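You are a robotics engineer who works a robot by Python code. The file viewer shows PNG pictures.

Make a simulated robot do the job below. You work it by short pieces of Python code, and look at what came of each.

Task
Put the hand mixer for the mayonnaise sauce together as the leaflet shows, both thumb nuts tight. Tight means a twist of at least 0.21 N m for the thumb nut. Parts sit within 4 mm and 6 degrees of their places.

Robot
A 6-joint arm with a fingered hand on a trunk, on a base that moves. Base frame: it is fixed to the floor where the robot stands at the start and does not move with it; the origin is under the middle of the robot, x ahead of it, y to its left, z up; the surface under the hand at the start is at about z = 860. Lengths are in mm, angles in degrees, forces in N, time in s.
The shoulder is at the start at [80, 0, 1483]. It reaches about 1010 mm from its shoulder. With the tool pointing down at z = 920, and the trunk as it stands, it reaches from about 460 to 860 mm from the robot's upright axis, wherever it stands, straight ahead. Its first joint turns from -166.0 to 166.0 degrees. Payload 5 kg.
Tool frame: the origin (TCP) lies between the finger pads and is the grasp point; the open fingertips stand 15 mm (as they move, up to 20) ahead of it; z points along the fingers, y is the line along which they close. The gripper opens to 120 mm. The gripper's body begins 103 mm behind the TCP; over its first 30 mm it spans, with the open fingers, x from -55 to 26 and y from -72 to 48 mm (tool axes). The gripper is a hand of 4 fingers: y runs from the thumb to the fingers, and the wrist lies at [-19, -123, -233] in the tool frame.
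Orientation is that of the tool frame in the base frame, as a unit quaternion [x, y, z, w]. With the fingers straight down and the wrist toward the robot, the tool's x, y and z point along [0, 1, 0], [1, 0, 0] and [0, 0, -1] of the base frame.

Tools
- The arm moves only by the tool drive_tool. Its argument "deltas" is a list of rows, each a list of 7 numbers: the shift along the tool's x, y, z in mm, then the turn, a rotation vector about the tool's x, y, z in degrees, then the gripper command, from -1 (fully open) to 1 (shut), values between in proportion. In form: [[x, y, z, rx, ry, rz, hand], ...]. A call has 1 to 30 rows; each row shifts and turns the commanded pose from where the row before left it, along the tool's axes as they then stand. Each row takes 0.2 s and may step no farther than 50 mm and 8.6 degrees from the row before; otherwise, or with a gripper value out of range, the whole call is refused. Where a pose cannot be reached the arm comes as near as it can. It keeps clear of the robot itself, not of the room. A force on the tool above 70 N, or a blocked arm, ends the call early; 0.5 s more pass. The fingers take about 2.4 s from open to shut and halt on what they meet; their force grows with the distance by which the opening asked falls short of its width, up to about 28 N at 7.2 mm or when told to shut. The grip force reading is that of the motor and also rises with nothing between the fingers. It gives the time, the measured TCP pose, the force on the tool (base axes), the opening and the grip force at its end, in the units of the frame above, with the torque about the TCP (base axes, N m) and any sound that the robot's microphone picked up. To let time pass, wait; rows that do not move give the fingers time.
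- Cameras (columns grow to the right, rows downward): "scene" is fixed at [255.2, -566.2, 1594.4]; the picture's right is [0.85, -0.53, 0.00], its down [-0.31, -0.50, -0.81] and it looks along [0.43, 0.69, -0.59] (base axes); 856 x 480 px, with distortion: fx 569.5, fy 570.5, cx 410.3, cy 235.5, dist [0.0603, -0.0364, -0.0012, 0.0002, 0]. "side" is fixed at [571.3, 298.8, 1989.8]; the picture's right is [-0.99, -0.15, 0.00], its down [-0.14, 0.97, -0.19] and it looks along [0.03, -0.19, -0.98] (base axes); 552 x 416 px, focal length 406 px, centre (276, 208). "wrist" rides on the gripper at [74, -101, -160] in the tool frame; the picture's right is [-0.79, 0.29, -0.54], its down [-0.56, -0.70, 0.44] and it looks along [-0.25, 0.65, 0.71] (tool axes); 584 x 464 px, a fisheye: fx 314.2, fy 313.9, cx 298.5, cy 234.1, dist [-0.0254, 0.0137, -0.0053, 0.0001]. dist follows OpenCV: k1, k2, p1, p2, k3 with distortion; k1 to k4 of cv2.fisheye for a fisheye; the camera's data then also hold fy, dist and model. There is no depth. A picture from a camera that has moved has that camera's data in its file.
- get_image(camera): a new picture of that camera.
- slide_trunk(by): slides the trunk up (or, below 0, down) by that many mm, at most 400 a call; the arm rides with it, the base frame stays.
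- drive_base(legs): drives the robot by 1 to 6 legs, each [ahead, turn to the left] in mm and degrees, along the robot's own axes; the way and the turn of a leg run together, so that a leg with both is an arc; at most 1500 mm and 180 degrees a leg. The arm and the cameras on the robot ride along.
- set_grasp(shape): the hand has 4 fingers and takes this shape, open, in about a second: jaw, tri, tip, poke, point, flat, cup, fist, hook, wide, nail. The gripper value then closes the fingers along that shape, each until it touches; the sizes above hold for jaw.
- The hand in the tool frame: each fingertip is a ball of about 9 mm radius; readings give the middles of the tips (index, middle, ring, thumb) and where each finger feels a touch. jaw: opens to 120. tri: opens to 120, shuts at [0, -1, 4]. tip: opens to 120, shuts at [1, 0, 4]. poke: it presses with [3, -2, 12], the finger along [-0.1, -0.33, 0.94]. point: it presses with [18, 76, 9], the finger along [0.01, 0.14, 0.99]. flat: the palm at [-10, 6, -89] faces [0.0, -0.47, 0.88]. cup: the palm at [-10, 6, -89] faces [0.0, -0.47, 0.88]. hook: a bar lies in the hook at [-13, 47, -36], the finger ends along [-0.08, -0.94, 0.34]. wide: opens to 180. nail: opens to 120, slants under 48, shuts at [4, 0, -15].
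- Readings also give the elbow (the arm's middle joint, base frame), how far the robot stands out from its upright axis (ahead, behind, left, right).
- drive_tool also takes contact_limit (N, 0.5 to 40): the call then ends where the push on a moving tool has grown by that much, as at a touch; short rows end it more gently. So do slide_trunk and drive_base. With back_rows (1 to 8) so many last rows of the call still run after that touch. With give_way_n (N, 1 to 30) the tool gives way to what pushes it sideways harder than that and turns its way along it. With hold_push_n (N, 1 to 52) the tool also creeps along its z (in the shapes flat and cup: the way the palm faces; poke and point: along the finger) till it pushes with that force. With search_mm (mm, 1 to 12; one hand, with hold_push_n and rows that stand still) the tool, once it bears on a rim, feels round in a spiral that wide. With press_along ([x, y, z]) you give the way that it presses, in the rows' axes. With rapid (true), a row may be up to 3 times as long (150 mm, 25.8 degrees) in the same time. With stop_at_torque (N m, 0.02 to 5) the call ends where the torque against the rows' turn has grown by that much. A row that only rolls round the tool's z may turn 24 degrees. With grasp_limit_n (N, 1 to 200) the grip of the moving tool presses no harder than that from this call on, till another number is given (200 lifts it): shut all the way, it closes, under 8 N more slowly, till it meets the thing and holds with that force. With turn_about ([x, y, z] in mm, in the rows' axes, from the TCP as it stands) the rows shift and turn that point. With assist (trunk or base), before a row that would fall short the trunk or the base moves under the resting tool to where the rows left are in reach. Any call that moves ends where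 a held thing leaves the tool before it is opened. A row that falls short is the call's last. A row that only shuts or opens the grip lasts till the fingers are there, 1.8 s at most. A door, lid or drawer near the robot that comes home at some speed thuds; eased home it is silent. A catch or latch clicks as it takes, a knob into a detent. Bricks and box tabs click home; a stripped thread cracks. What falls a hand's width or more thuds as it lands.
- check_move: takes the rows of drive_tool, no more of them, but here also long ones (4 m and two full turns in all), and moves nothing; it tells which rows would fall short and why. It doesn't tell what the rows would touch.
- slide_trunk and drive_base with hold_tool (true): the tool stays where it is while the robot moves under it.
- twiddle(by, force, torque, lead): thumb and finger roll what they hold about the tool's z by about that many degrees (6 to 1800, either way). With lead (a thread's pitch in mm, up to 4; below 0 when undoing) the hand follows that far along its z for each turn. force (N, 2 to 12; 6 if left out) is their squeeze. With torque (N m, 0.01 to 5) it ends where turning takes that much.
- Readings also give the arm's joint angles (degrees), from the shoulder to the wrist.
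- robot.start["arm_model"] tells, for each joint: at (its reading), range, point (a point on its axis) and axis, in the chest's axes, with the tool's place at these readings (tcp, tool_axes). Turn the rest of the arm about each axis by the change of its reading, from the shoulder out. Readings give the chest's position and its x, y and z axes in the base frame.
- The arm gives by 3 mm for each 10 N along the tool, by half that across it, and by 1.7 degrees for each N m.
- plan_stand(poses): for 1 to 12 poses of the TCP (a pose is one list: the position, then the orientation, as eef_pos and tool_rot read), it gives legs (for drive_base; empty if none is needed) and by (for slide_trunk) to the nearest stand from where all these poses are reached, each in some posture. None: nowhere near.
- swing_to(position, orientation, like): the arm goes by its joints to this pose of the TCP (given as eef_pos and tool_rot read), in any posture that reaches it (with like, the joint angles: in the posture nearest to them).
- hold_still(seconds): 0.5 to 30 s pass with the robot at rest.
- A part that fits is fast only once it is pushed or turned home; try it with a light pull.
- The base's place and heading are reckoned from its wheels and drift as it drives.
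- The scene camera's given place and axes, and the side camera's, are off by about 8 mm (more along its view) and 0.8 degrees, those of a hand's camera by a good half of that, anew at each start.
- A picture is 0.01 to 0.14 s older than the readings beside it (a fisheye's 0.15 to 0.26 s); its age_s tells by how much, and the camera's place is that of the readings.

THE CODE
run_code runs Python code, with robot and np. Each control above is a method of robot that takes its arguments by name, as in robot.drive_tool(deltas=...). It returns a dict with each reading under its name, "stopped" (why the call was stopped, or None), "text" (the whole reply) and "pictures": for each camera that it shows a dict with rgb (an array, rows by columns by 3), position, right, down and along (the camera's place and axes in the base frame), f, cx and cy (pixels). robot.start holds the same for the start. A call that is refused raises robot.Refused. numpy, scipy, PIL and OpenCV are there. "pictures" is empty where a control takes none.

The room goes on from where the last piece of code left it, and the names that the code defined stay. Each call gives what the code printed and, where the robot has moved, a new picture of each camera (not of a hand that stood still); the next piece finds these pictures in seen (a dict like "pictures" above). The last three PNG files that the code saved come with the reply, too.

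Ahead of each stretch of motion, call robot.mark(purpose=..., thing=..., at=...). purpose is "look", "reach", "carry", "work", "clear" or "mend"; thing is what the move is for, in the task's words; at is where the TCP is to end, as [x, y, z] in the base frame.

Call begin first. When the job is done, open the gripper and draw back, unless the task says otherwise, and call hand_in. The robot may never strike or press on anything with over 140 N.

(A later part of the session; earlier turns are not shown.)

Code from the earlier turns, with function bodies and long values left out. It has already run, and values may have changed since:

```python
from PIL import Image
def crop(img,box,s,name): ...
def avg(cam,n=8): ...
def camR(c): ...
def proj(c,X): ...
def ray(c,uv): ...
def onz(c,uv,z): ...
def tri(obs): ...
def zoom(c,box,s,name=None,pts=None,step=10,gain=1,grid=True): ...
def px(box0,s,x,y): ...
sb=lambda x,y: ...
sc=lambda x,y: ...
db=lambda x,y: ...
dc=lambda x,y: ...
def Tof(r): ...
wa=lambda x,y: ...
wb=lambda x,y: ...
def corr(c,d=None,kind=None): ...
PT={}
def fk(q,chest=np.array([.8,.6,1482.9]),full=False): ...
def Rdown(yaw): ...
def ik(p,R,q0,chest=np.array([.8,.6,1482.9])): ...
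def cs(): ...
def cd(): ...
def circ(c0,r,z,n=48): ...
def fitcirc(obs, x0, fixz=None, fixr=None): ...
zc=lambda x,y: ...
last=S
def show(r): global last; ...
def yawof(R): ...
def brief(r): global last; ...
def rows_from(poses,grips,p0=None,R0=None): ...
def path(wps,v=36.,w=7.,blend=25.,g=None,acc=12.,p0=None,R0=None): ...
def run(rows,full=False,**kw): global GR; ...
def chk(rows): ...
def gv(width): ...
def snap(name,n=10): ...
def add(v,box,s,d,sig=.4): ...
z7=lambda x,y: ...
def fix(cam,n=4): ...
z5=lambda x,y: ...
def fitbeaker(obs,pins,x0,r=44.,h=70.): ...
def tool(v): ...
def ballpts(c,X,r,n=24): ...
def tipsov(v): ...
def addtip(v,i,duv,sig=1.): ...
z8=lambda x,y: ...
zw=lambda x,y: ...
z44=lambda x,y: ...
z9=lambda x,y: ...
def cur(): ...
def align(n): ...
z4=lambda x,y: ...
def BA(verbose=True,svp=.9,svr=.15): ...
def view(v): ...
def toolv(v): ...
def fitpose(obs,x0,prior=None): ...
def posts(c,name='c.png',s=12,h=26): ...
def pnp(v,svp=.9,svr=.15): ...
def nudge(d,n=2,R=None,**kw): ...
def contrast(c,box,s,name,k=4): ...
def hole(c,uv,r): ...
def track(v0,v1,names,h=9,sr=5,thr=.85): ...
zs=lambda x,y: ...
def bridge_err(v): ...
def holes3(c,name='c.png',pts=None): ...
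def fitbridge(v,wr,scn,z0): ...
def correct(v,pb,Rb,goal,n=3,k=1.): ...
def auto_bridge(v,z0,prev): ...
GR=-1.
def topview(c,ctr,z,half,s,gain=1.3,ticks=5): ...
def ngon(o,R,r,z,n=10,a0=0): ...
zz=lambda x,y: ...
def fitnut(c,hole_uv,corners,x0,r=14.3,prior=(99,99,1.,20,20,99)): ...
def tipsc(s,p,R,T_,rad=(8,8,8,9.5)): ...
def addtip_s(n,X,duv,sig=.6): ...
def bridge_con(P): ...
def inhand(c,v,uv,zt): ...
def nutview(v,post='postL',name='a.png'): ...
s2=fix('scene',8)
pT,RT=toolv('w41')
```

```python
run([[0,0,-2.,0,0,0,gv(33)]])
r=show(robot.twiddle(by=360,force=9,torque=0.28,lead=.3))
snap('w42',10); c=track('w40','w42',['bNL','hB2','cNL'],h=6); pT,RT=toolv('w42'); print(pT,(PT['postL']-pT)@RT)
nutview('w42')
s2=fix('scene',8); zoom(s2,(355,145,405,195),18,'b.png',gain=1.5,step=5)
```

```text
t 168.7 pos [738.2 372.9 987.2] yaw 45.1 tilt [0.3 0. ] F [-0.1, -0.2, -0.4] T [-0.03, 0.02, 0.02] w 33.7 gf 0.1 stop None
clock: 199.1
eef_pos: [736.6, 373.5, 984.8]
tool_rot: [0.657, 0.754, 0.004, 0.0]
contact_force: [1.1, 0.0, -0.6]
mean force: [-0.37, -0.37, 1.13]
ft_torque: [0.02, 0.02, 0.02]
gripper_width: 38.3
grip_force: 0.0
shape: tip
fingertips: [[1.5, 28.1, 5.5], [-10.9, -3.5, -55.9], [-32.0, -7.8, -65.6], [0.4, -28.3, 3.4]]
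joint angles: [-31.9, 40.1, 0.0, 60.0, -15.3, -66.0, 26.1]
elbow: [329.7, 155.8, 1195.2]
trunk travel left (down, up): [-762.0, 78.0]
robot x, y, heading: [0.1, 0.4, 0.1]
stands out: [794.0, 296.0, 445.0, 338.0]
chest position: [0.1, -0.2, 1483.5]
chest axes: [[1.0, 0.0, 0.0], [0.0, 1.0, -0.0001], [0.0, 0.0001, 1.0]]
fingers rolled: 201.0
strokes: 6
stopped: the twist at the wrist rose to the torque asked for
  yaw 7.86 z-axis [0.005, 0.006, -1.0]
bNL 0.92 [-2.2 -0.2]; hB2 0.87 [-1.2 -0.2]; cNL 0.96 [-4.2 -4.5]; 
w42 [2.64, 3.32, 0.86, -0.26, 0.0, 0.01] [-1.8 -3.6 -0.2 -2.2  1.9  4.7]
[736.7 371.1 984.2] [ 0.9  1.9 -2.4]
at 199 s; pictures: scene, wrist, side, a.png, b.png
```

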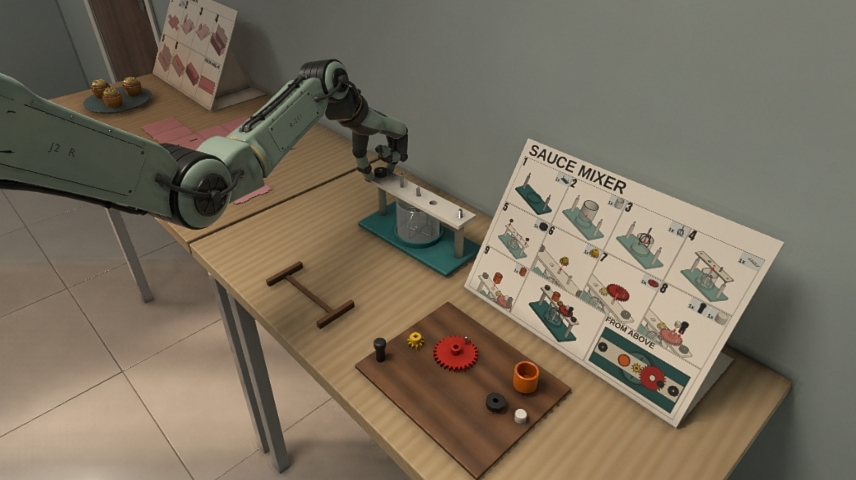

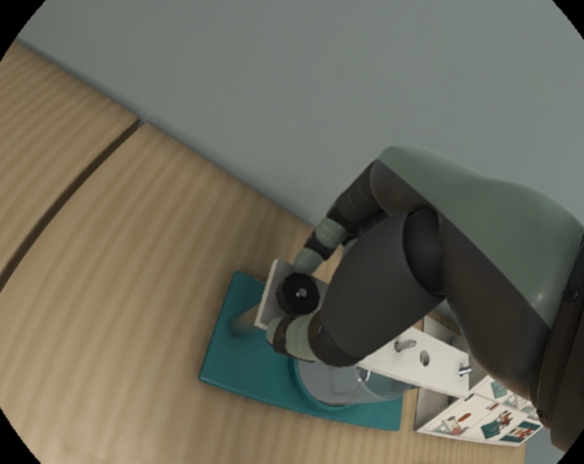

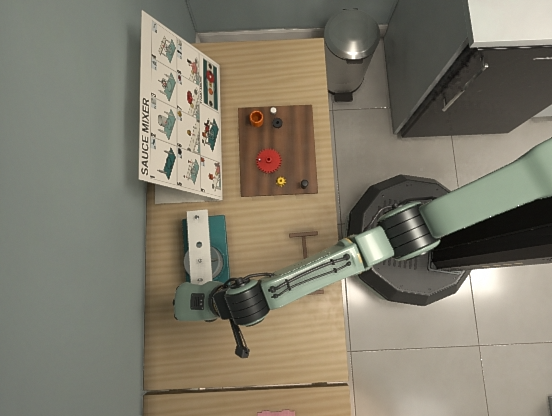

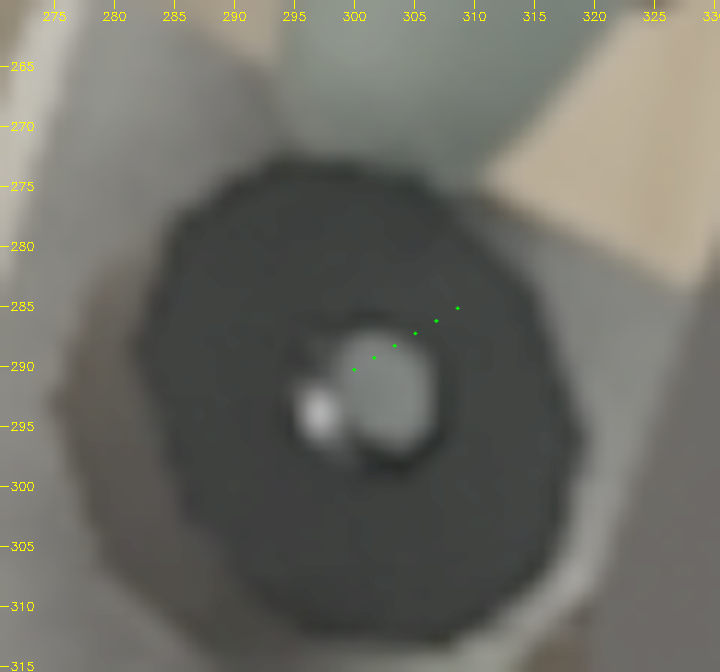

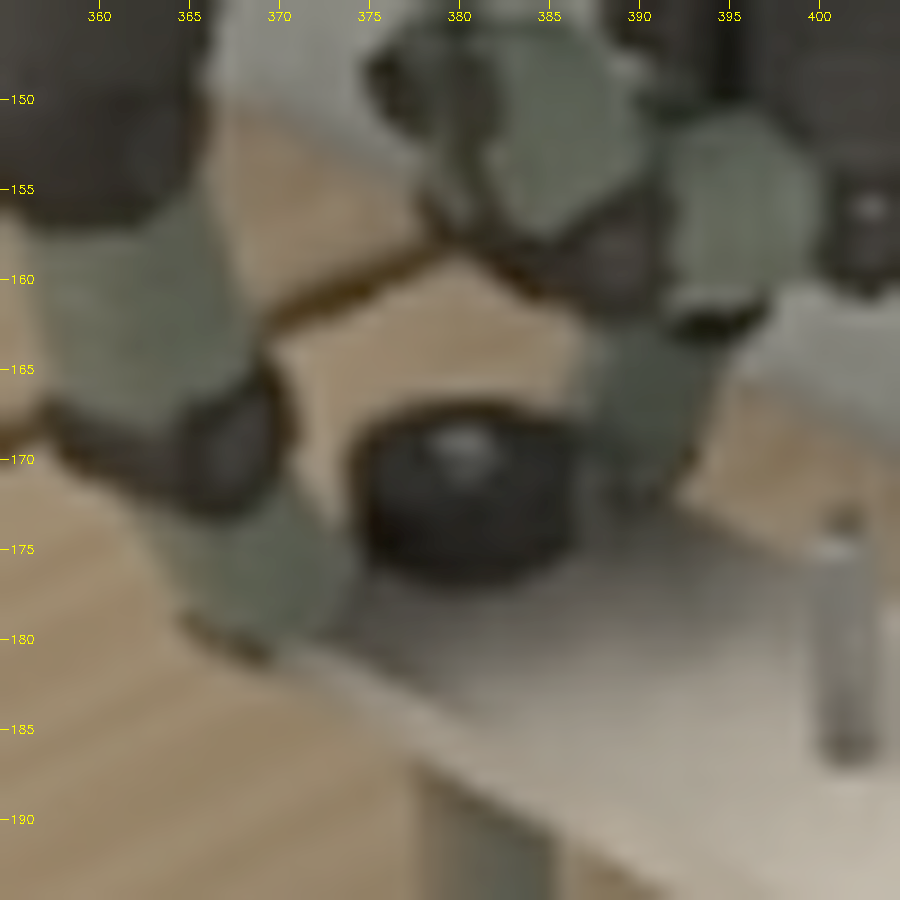

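```python
run([[0,0.6,-1.5,0,0,0,gv(36)]])
run([[0,0,0,0,0,0,1]],grasp_limit_n=18,full=True)
ca=snap('w43',8)
r=run([[0,0,0,0,0,1.5,1]]*16,stop_at_torque=.26,full=True)
cb=snap('w44',8)
Image.fromarray(np.hstack([topview(view(v),PT['postL'],984.7,24,15,2.) for v in ('w43','w44')])).save('a.png')
```

```text
t 199.8 pos [737.8 373.3 987.9] yaw 7.9 tilt [0.3 0.3] F [-0.8, 0.2, 0.0] T [0.0, 0.0, 0.0] w 37.1 gf 0.0 stop None
clock: 200.9
eef_pos: [737.7, 373.7, 987.8]
tool_rot: [0.657, 0.754, 0.004, 0.0]
contact_force: [-0.9, -0.2, 0.8]
mean force: [-0.46, 0.31, -0.18]
ft_torque: [0.0, -0.04, 0.02]
gripper_width: 27.2
grip_force: 17.7
shape: tip
fingertips: [[1.0, 21.4, 4.0], [-10.1, -4.0, -63.3], [-33.0, -8.0, -72.3], [0.3, -21.5, 3.0]]
touch: [[-0.8, 15.8, 4.1], -, -, [-1.1, -14.2, 3.2]]
joint angles: [-32.0, 40.1, 0.0, 60.3, -15.3, -66.3, 26.0]
elbow: [327.3, 153.4, 1196.6]
joints allow a turn about the tool's z of: [40.0, -70.0]
trunk travel left (down, up): [-762.0, 78.0]
robot x, y, heading: [0.1, 0.4, 0.1]
stands out: [790.0, 296.0, 446.0, 338.0]
chest position: [0.1, 0.0, 1483.5]
chest axes: [[1.0, 0.0001, 0.0], [-0.0001, 1.0, -0.0002], [0.0, 0.0002, 1.0]]
  yaw 7.86 z-axis [0.005, 0.006, -1.0]
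clock: 206.5
eef_pos: [738.5, 376.6, 986.7]
tool_rot: [0.793, 0.609, 0.005, 0.0]
contact_force: [1.2, 4.1, -0.8]
ft_torque: [0.03, -0.03, 0.27]
gripper_width: 25.7
grip_force: 17.9
shape: tip
fingertips: [[2.0, 19.7, 4.5], [-10.5, -2.7, -69.0], [-33.2, -5.0, -77.6], [-0.1, -19.1, 3.0]]
touch: [[-1.1, 16.2, 3.9], -, -, [-0.1, -11.7, 3.0]]
joint angles: [-36.1, 45.4, 0.0, 50.4, -29.4, -72.3, 54.5]
elbow: [338.2, 187.6, 1223.2]
joints allow a turn about the tool's z of: [20.0, -90.0]
trunk travel left (down, up): [-762.0, 78.0]
robot x, y, heading: [0.1, 0.4, 0.1]
stands out: [795.0, 296.0, 497.0, 338.0]
chest position: [0.6, 1.3, 1482.6]
chest axes: [[1.0, -0.0002, -0.0004], [0.0002, 1.0, -0.0007], [0.0004, 0.0007, 1.0]]
stopped in row 16: the torque grew by the amount asked; the commanded pose is now the measured one
  yaw -14.96 z-axis [0.008, 0.006, -1.0]
at 207 s; pictures: scene, wrist, side, a.png
```

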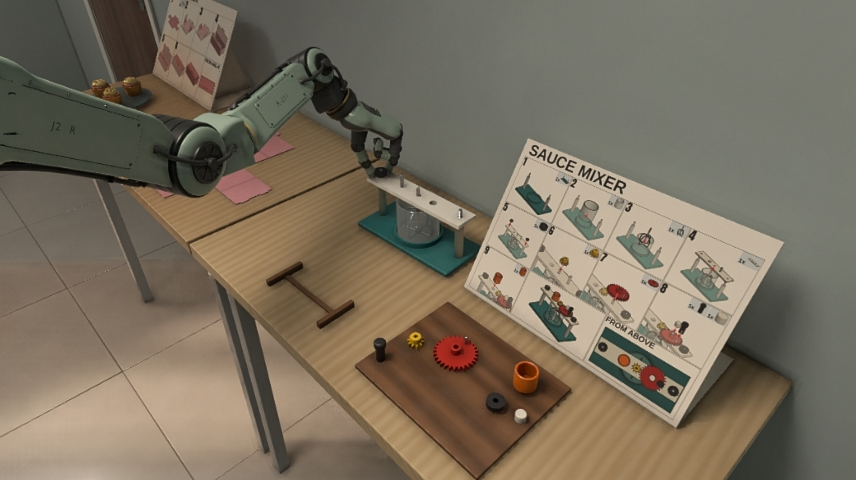

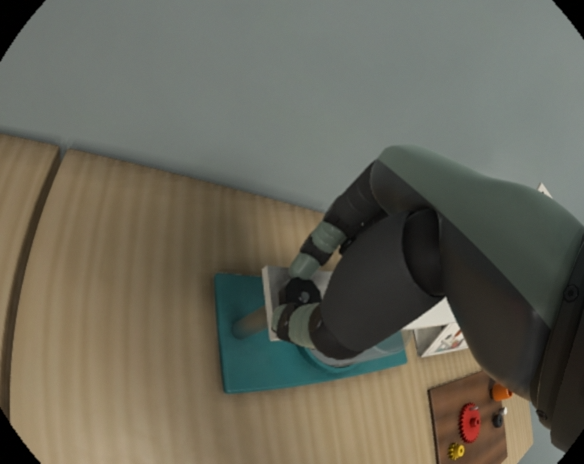

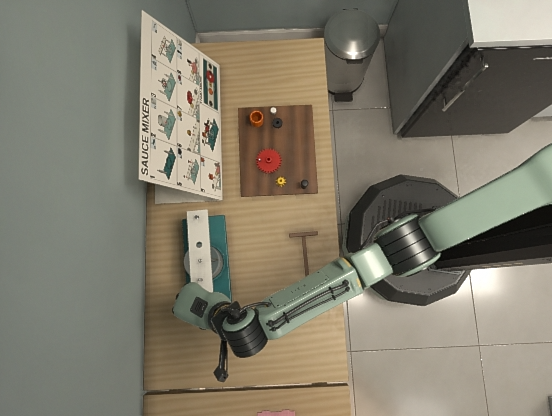

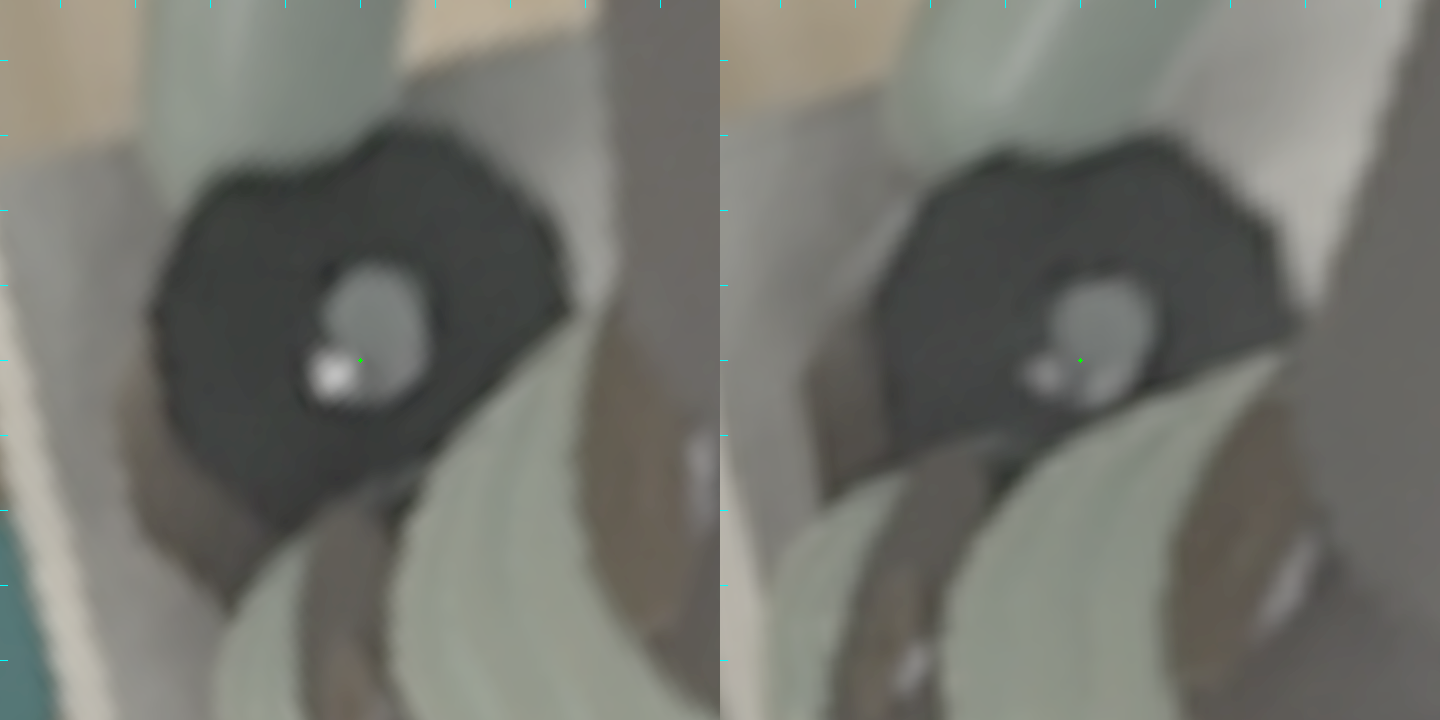

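```python
robot.mark(purpose='clear',thing='thumb nut',at=[735,365,1025])
run([[0,0,0,0,0,0,gv(44)]])
robot.mark(purpose='reach',thing='thumb nut',at=[634.5,-162.4,886])
pT,RT=cur(); NB=PT['nutB']
rows=path([(pT+[-3,-3,45],-10.,gv(44)),([660,150,1040],20.),([NB[0],NB[1],975],45.),([NB[0],NB[1],915],48.,gv(42))],p0=pT,R0=RT,blend=25); chk(rows); run(rows)
snap('w45',16); c=view('w45'); zoom(c,(30,40,420,400),3.5,'a.png',step=20,gain=1.3,pts=proj(c,[PT[k] for k in ['nutB','pinion','gear','crank','knob','cap','cup','tNL','tFL','tNR']])); print(toolv('w45')[0])
Image.fromarray(topview(c,NB,NB[2],22,16,1.8)).save('b.png')
s2=fix('scene',8); zoom(s2,(355,140,495,290),8,'c.png',gain=1.2,pts=proj(s2,[PT[k] for k in ['postL','postR','ax2','hB2','wtop2','bNL','bNR']]))
```

```text
t 208.2 pos [738.9 374.9 987.3] yaw -15.5 tilt [0.5 0.3] F [-0.4, 0.2, 0.8] T [0.0, -0.01, 0.0] w 46.6 gf 0.1 stop None
every row is in reach
fingertips at the last pose, as now bent (base frame): [[655.0, -139.0, 909.0], [639.0, -174.0, 969.0], [653.0, -191.0, 979.0], [612.0, -187.0, 910.0]]
t 212.9 pos [ 634.2 -165.5  911.9] yaw 47.7 tilt [-0.1  0.3] F [0.6, 0.0, 0.0] T [-0.01, -0.02, -0.01] w 39.9 gf 0.0 stop None
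[ 633.3 -166.   912.2]
at 213 s; pictures: scene, wrist, side, a.png, b.png, c.png
```

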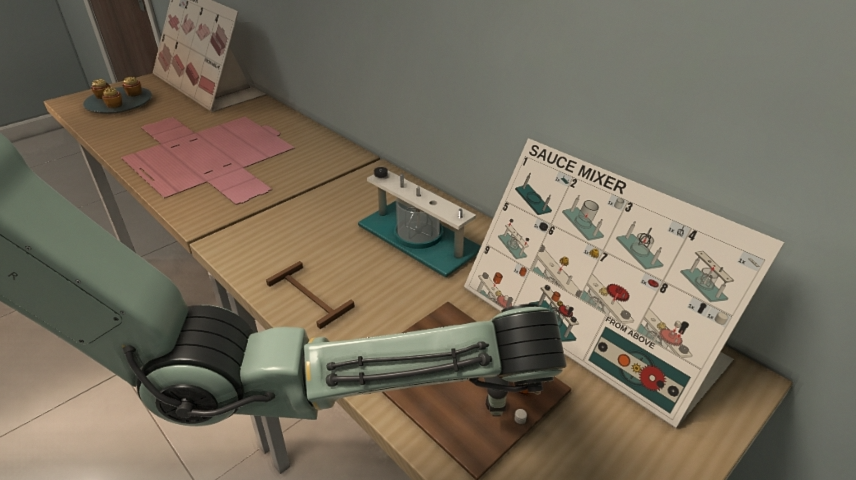

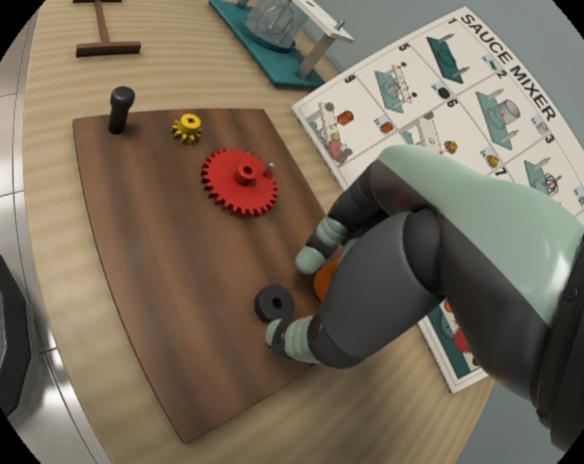

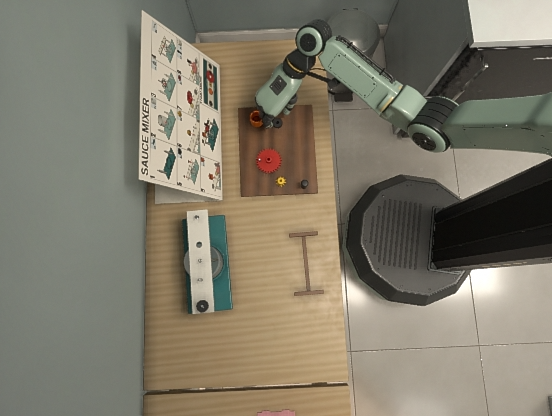

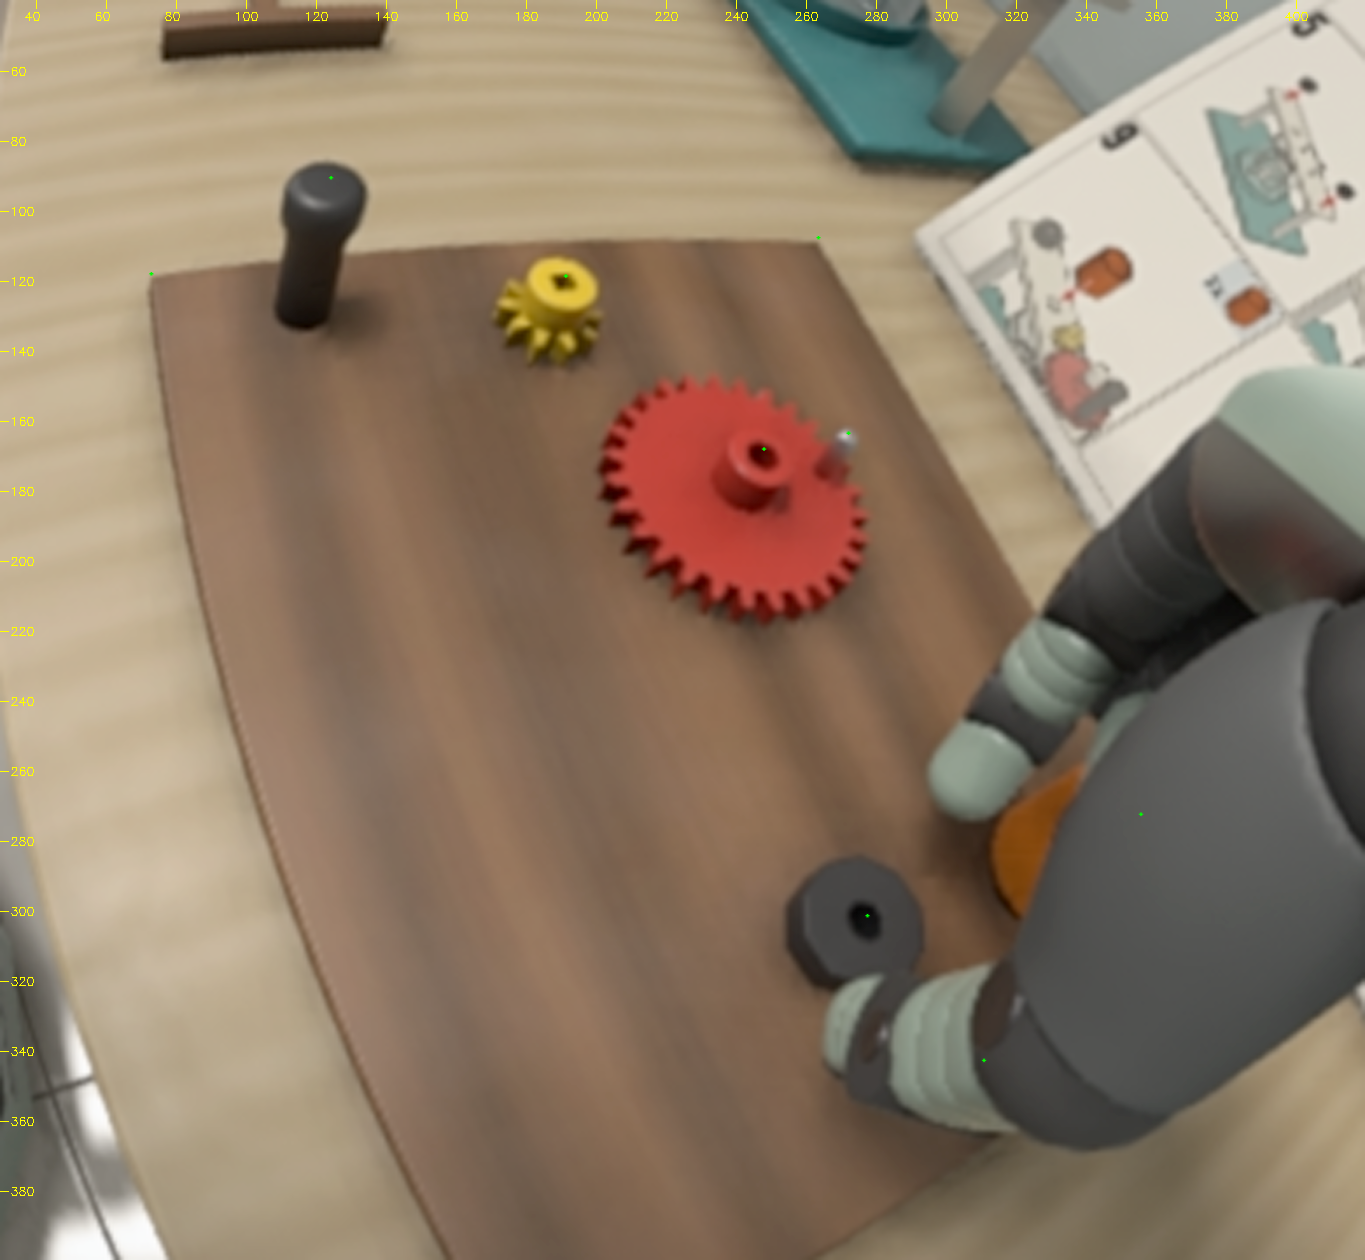

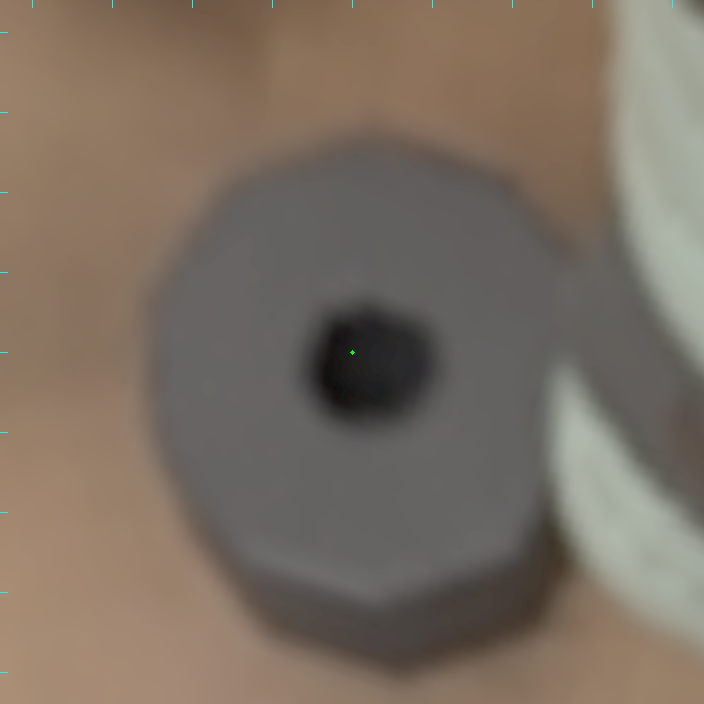

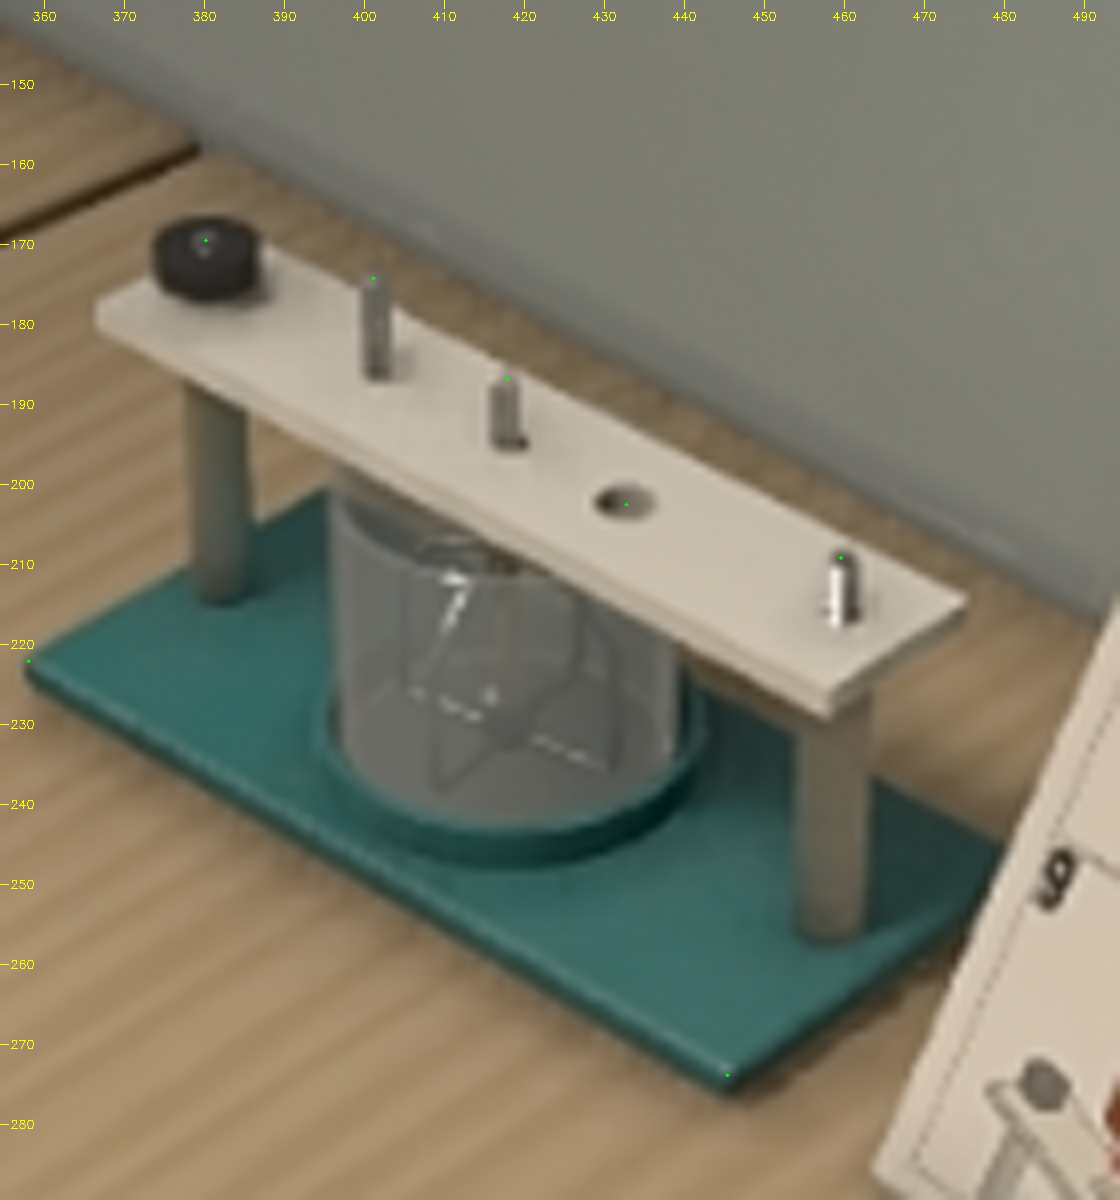

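```python
print(PT)
print(cur(),GR)
```

```text
{'axle': array([486.8, 272.3, 911.3]), 'bFL': array([790.7, 404.5, 871.8]), 'bNL': array([678.2, 375. , 871.6]), 'bNR': array([742.4, 128. , 871.8]), 'bpin': array([448.7, 435.1, 875.9]), 'cap': array([ 652.3, -198.8,  882.2]), 'crank': array([668.1, -41.5, 890.6]), 'cup': array([ 694.3, -158.7,  911.2]), 'gear': array([642.7, -46.7, 888.2]), 'hB': array([506.5, 186.8, 882.9]), 'hL': array([472.2, 332.5, 882.8]), 'hM': array([497.3, 225.7, 882.9]), 'hR': array([522.3, 118.8, 882.9]), 'knob': array([533.5,  12.1, 909. ]), 'nutA': array([ 543.9, -115.2,  884.3]), 'nutB': array([ 634.4, -162.4,  884.3]), 'pinion': array([599.6,   9. , 886.4]), 'postL': array([738.4, 372.2, 986.7]), 'postR': array([793.5, 159.9, 986.6]), 'ring': array([766.1, 266. , 884.4]), 'tFL': array([704.9,  66.1, 867.1]), 'tFR': array([ 757.2, -196.4,  867.2]), 'tNL': array([491.1,  22.8, 866.9]), 'tNR': array([ 543.7, -238.5,  867.2]), 'whisk': array([603.5, 452.1, 970.9]), 'tip1w3': array([685. , 303.2, 995.7]), 'tip0w3': array([678.5, 324.9, 995.6]), 'tip1w0': array([ 536.5,  526.9, 1232.5]), 'tip0w0': array([ 534.8,  549.1, 1234.4]), 'tip3w0': array([ 398.4,  540.7, 1236.1]), 'tip3w3': array([590.5, 289.8, 997. ]), 'shL': array([738.4, 372.3, 962.6]), 'shR': array([793.5, 159.9, 962.6]), 'pin2': array([765.3, 264.8, 888.9]), 'wtop': array([766.2, 264.2, 990. ]), 'f_bNL': array([681.5, 373.7, 862.8]), 'f_bNR': array([747. , 128.3, 871.8]), 'f_footL': array([739.1, 368. , 870.3]), 'f_footR': array([793.4, 157.4, 867.8]), 'f_leaf': array([758.5,  88.3, 870.2]), 'f_seam': array([862. , 609.6, 861.4]), 'tipS0t': array([ 400.3,  540.4, 1235.9]), 'tipS0r': array([ 537.8,  504.1, 1236.7]), 'tipS1t': array([ 526.8, -125.7,  899.6]), 'tipS1i': array([ 567.7, -108.7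,  898.5]), 'hL2': array([738.8, 371.7, 971. ]), 'ax2': array([ 754.6,  311.9, 1000. ]), 'cFL': array([759.4, 395.6, 970.9]), 'cNL': array([707.8, 381.9, 970.4]), 'hB2': array([776.2, 226.5, 970.9]), 'wtop2': array([766.2, 266.1, 990. ])}
(array([ 632.4, -166.4,  912.5]), array([[-0.7,  0.7, -0. ],
       [ 0.7,  0.7,  0. ],
       [ 0. , -0. , -1. ]])) 0.30000000000000004
at 213 s; pictures: none, as the robot has not moved
```

```python
add('w45',(30,40),3.5,{'nutB':(865,920),'pinion':(563,282),'gear':(762,454),'crank':(847,437),'knob':(327,181),'tNL':(151,278,.7),'tFL':(818,242,.7)})
c=pnp('w45')
print(toolv('w45'), Tof(last))
print(onz(c,px((30,40),3.5,865,920),884.3))
u=proj(c,PT['nutB'])[0].astype(int)
zoom(c,(u[0]-45,u[1]-40,u[0]+45,u[1]+40),10,'a.png',pts=proj(c,ngon(PT['nutB'],np.eye(3),14.3,0)),gain=1.6)
Image.fromarray(c['rgb']).resize((1168,928)).save('b.png')
Image.fromarray(topview(c,PT['nutB'],884.3,25,16,gain=1.6)).save('c.png')
print(last['fingertips'])
```

```text
w45 [0.78, -0.97, 1.04, -0.12, -0.0, -0.03] [ 0.2  0.4  0.3 -1.3 -0.2 -0.4 -0.5  0.2  1.   0.8 -0.8  0.  -0.6 -0.4]
(array([ 633.7, -165.1,  912.8]), array([[-0.7,  0.7, -0. ],
       [ 0.7,  0.7,  0. ],
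       [ 0. ,  0. , -1. ]])) (array([ 634.2, -165.5,  911.9]), array([[-0.7,  0.7, -0. ],
       [ 0.7,  0.7,  0. ],
       [ 0. ,  0. , -1. ]]))
[ 634.4 -162.2  884.3]
[[-0.1, 29.3, 5.6], [-12.1, -4.9, -55.9], [-33.7, -8.1, -65.9], [-0.5, -30.7, 3.6]]
at 213 s; pictures: a.png, b.png, c.png
```

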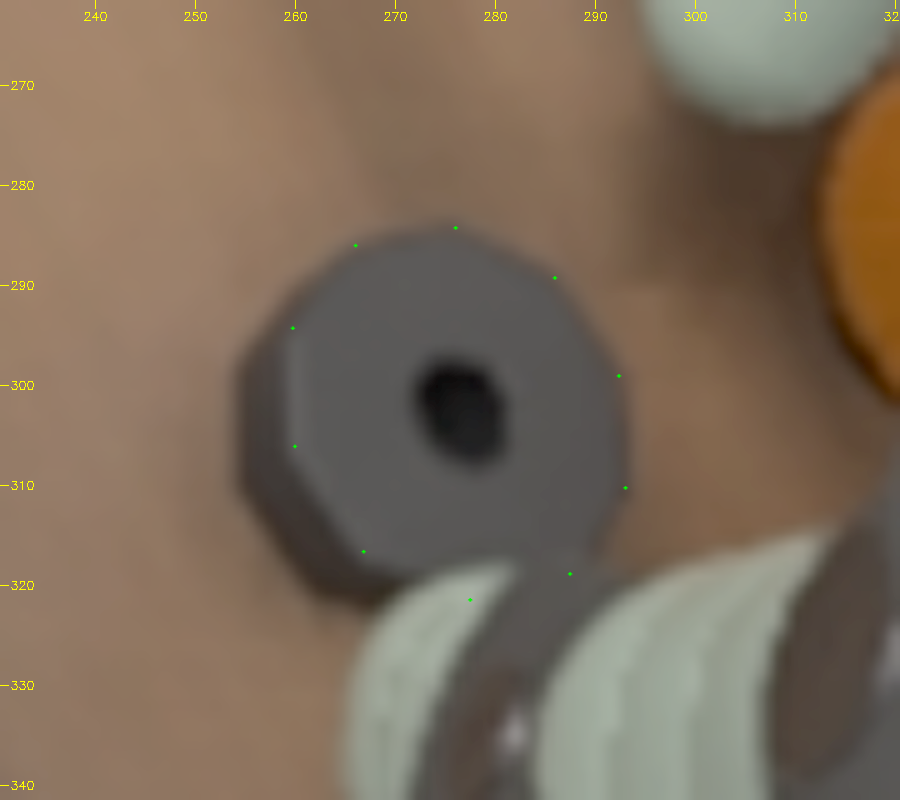

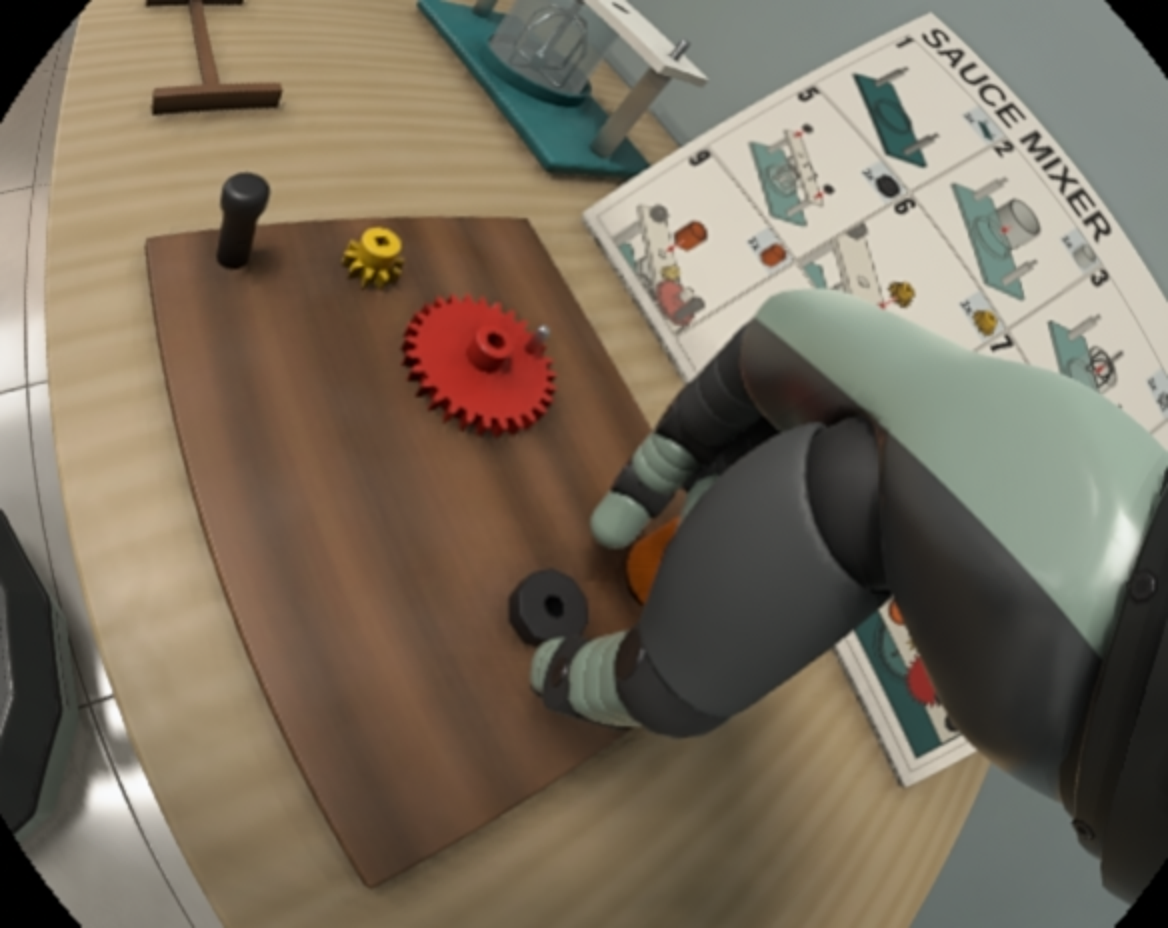

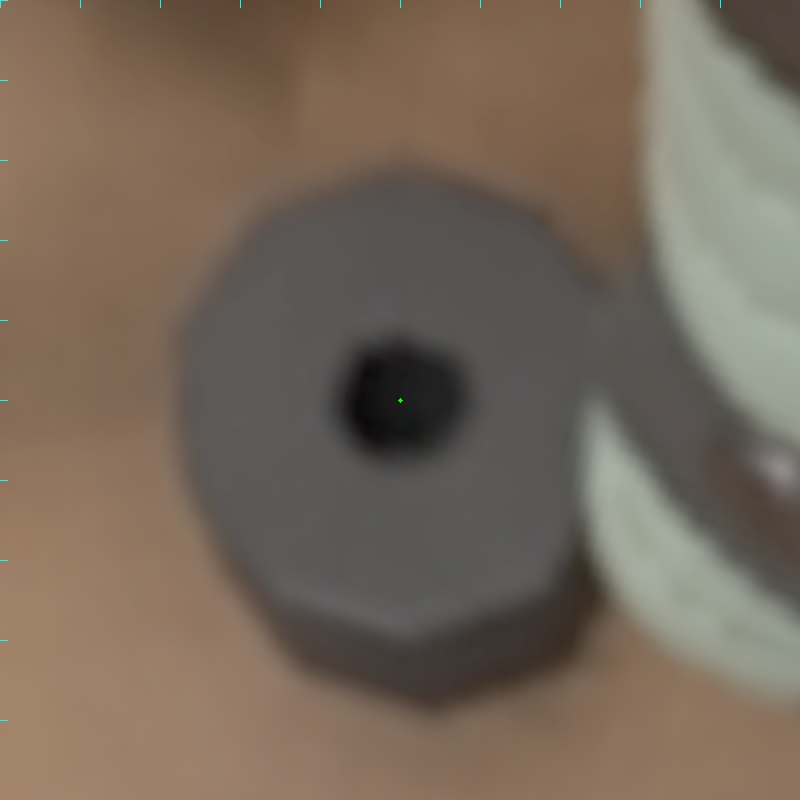

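```python
robot.mark(purpose='reach',thing='thumb nut',at=[635.3,-163,886])
rows=path([((635.2,-163.1,900),53),((635.3,-163.0,886),53)],v=7,acc=3,blend=6,w=3)
r=run(rows,contact_limit=3)
print(Tof(last)[0],yawof(Tof(last)[1]))
snap('w46'); c=view('w46')
print(toolv('w46')[0])
u=proj(c,PT['nutB'])[0].astype(int)
zoom(c,(u[0]-45,u[1]-40,u[0]+45,u[1]+40),10,'a.png',pts=proj(c,ngon(PT['nutB'],np.eye(3),14.3,0)),gain=1.6)
```

```text
t 214.4 pos [ 634.5 -162.9  887.9] yaw 53.4 tilt [ 0.3 -0.3] F [-0.5, 0.1, -0.2] T [-0.01, 0.01, 0.03] w 39.9 gf 0.1 stop None
[ 634.5 -162.9  887.9] 53.41945922134681
[ 634.  -162.2  887.5]
at 214 s; pictures: scene, wrist, side, a.png
```

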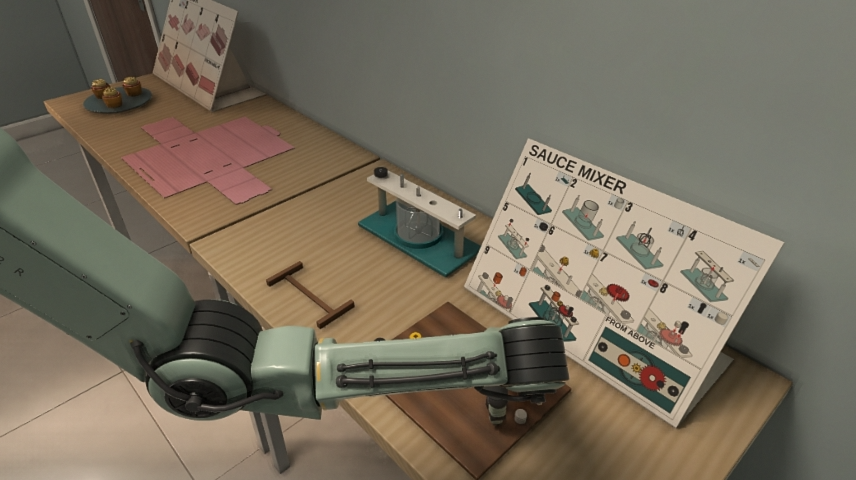

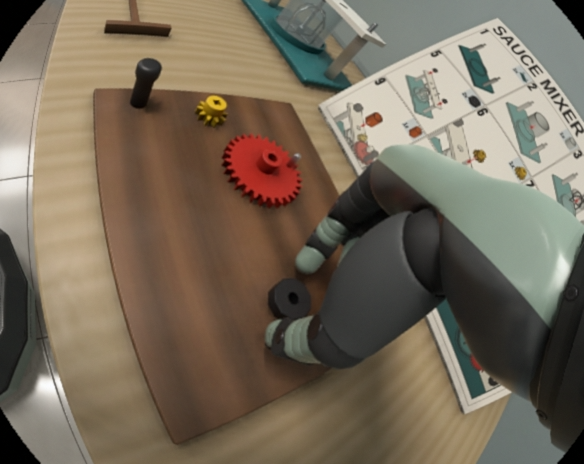

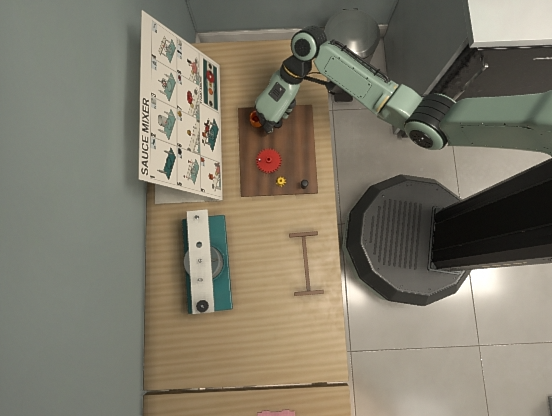

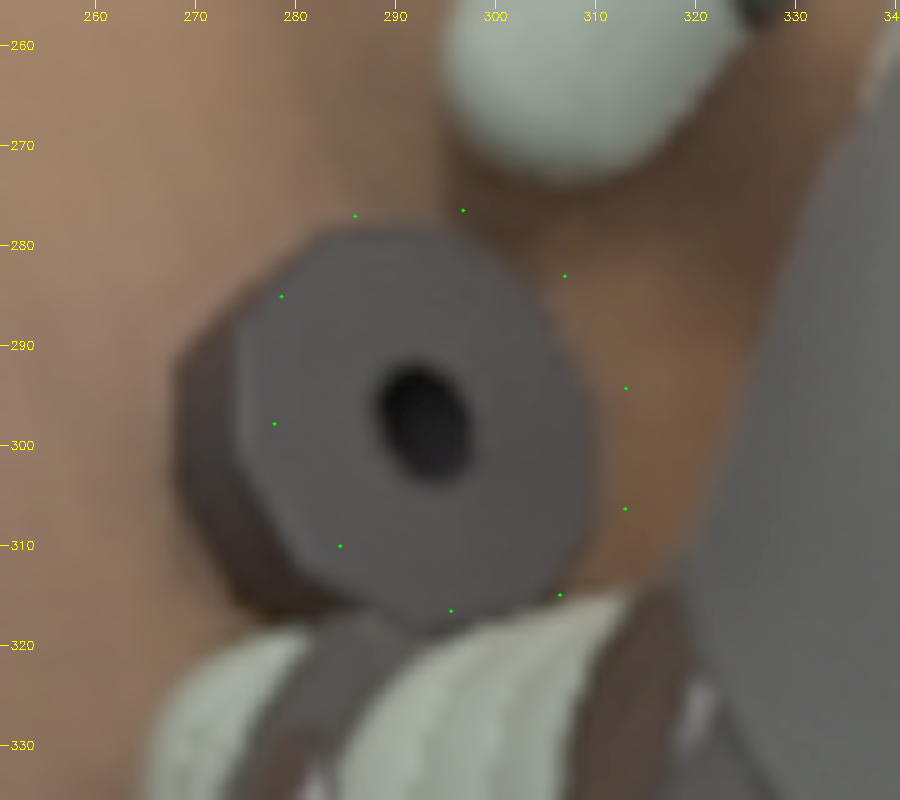

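```python
track('w45','w46',['pinion','gear','tNL','tFL','nutB','tNR','knob'],h=8,sr=6)
p,R=toolv('w46'); print(p,(PT['nutB']-p)@R, Tof(last)[0])
print(last['fingertips'])
```

```text
pinion 0.99 [-2.   1.2]; gear 0.99 [-2.2  1.2]; tNL 1.00 [-1.5  1. ]; tFL 1.00 [-1.5  0.8]; nutB 0.99 [-3.2  1.5]; tNR 0.99 [-3.   0.5]; knob 1.00 [-2.2  1.2]; 
w46 [2.38, -0.37, -0.4, -0.04, -0.09, 0.09] [-0.1 -0.4 -0.1 -0.1 -0.5  0.3 -0.3  0.4  0.8 -0.3 -0.1  0.1  0.6 -0. ]
[ 635.5 -161.8  889.1] [ 0.6 -1.1  4.7] [ 634.5 -162.9  887.9]
[[-0.1, 29.3, 5.6], [-12.1, -4.9, -55.9], [-33.7, -8.1, -65.9], [-0.5, -30.7, 3.6]]
at 214 s; pictures: none, as the robot has not moved
```

```python
r=run([[0,-.4,1.2,0,0,0,GR],[0,-.4,1.2,0,0,0,gv(36)],[0,0,0,0,0,0,1],[0,0,0,0,0,0,1],[0,0,0,0,0,0,1]],grasp_limit_n=7,full=True)
snap('w47'); track('w46','w47',['pinion','gear','tNL','tFL','tNR','knob'],h=8,sr=6)
c=view('w47'); u=proj(c,PT['nutB'])[0].astype(int)
zoom(c,(u[0]-45,u[1]-40,u[0]+45,u[1]+40),10,'a.png',pts=proj(c,ngon(PT['nutB'],np.eye(3),14.3,0)),gain=1.6)
p,R=toolv('w47'); print(p,(PT['nutB']-p)@R, Tof(last)[0])
```

```text
clock: 216.4
eef_pos: [632.8, -162.9, 884.1]
tool_rot: [0.314, 0.95, -0.002, 0.003]
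contact_force: [-0.3, 0.5, 0.7]
mean force: [0.0, 0.0, -0.02]
ft_torque: [0.02, -0.03, 0.02]
gripper_width: 26.0
grip_force: 7.0
shape: tip
fingertips: [[1.1, 19.9, 5.0], [-11.1, -4.2, -62.9], [-33.0, -7.9, -72.5], [0.0, -22.7, 2.7]]
touch: [[0.8, 13.7, 4.9], -, -, [-0.4, -14.1, 3.1]]
joint angles: [28.7, 27.6, 0.0, 65.1, 36.5, -87.2, -82.3]
elbow: [276.5, -106.5, 1141.4]
joints allow a turn about the tool's z of: [200.0, -40.0]
trunk travel left (down, up): [-762.0, 78.0]
robot x, y, heading: [0.1, 0.4, 0.1]
stands out: [703.0, 296.0, 338.0, 338.0]
chest position: [-0.7, -0.4, 1481.5]
chest axes: [[1.0, 0.0, -0.0001], [0.0, 1.0, 0.0001], [0.0001, -0.0001, 1.0]]
  yaw 53.42 z-axis [0.004, -0.006, -1.0]
pinion 0.99 [-1.2 -0.2]; gear 0.99 [-1.   0.2]; tNL 1.00 [-1.5 -0.2]; tFL 1.00 [-0.8  0. ]; tNR 0.99 [-2.2  1.5]; knob 1.00 [-1.2 -0.2]; 
w47 [0.22, -0.4, 1.34, -0.04, -0.08, 0.07] [ 0.3  0.4 -0.3 -0.2  0.2  0.1  0.1  0.1  0.3 -0.2 -0.4 -0.2]
[ 634.3 -162.6  884.2] [ 0.1  0.2 -0.1] [ 632.8 -162.9  884.1]
at 216 s; pictures: scene, wrist, side, a.png
```

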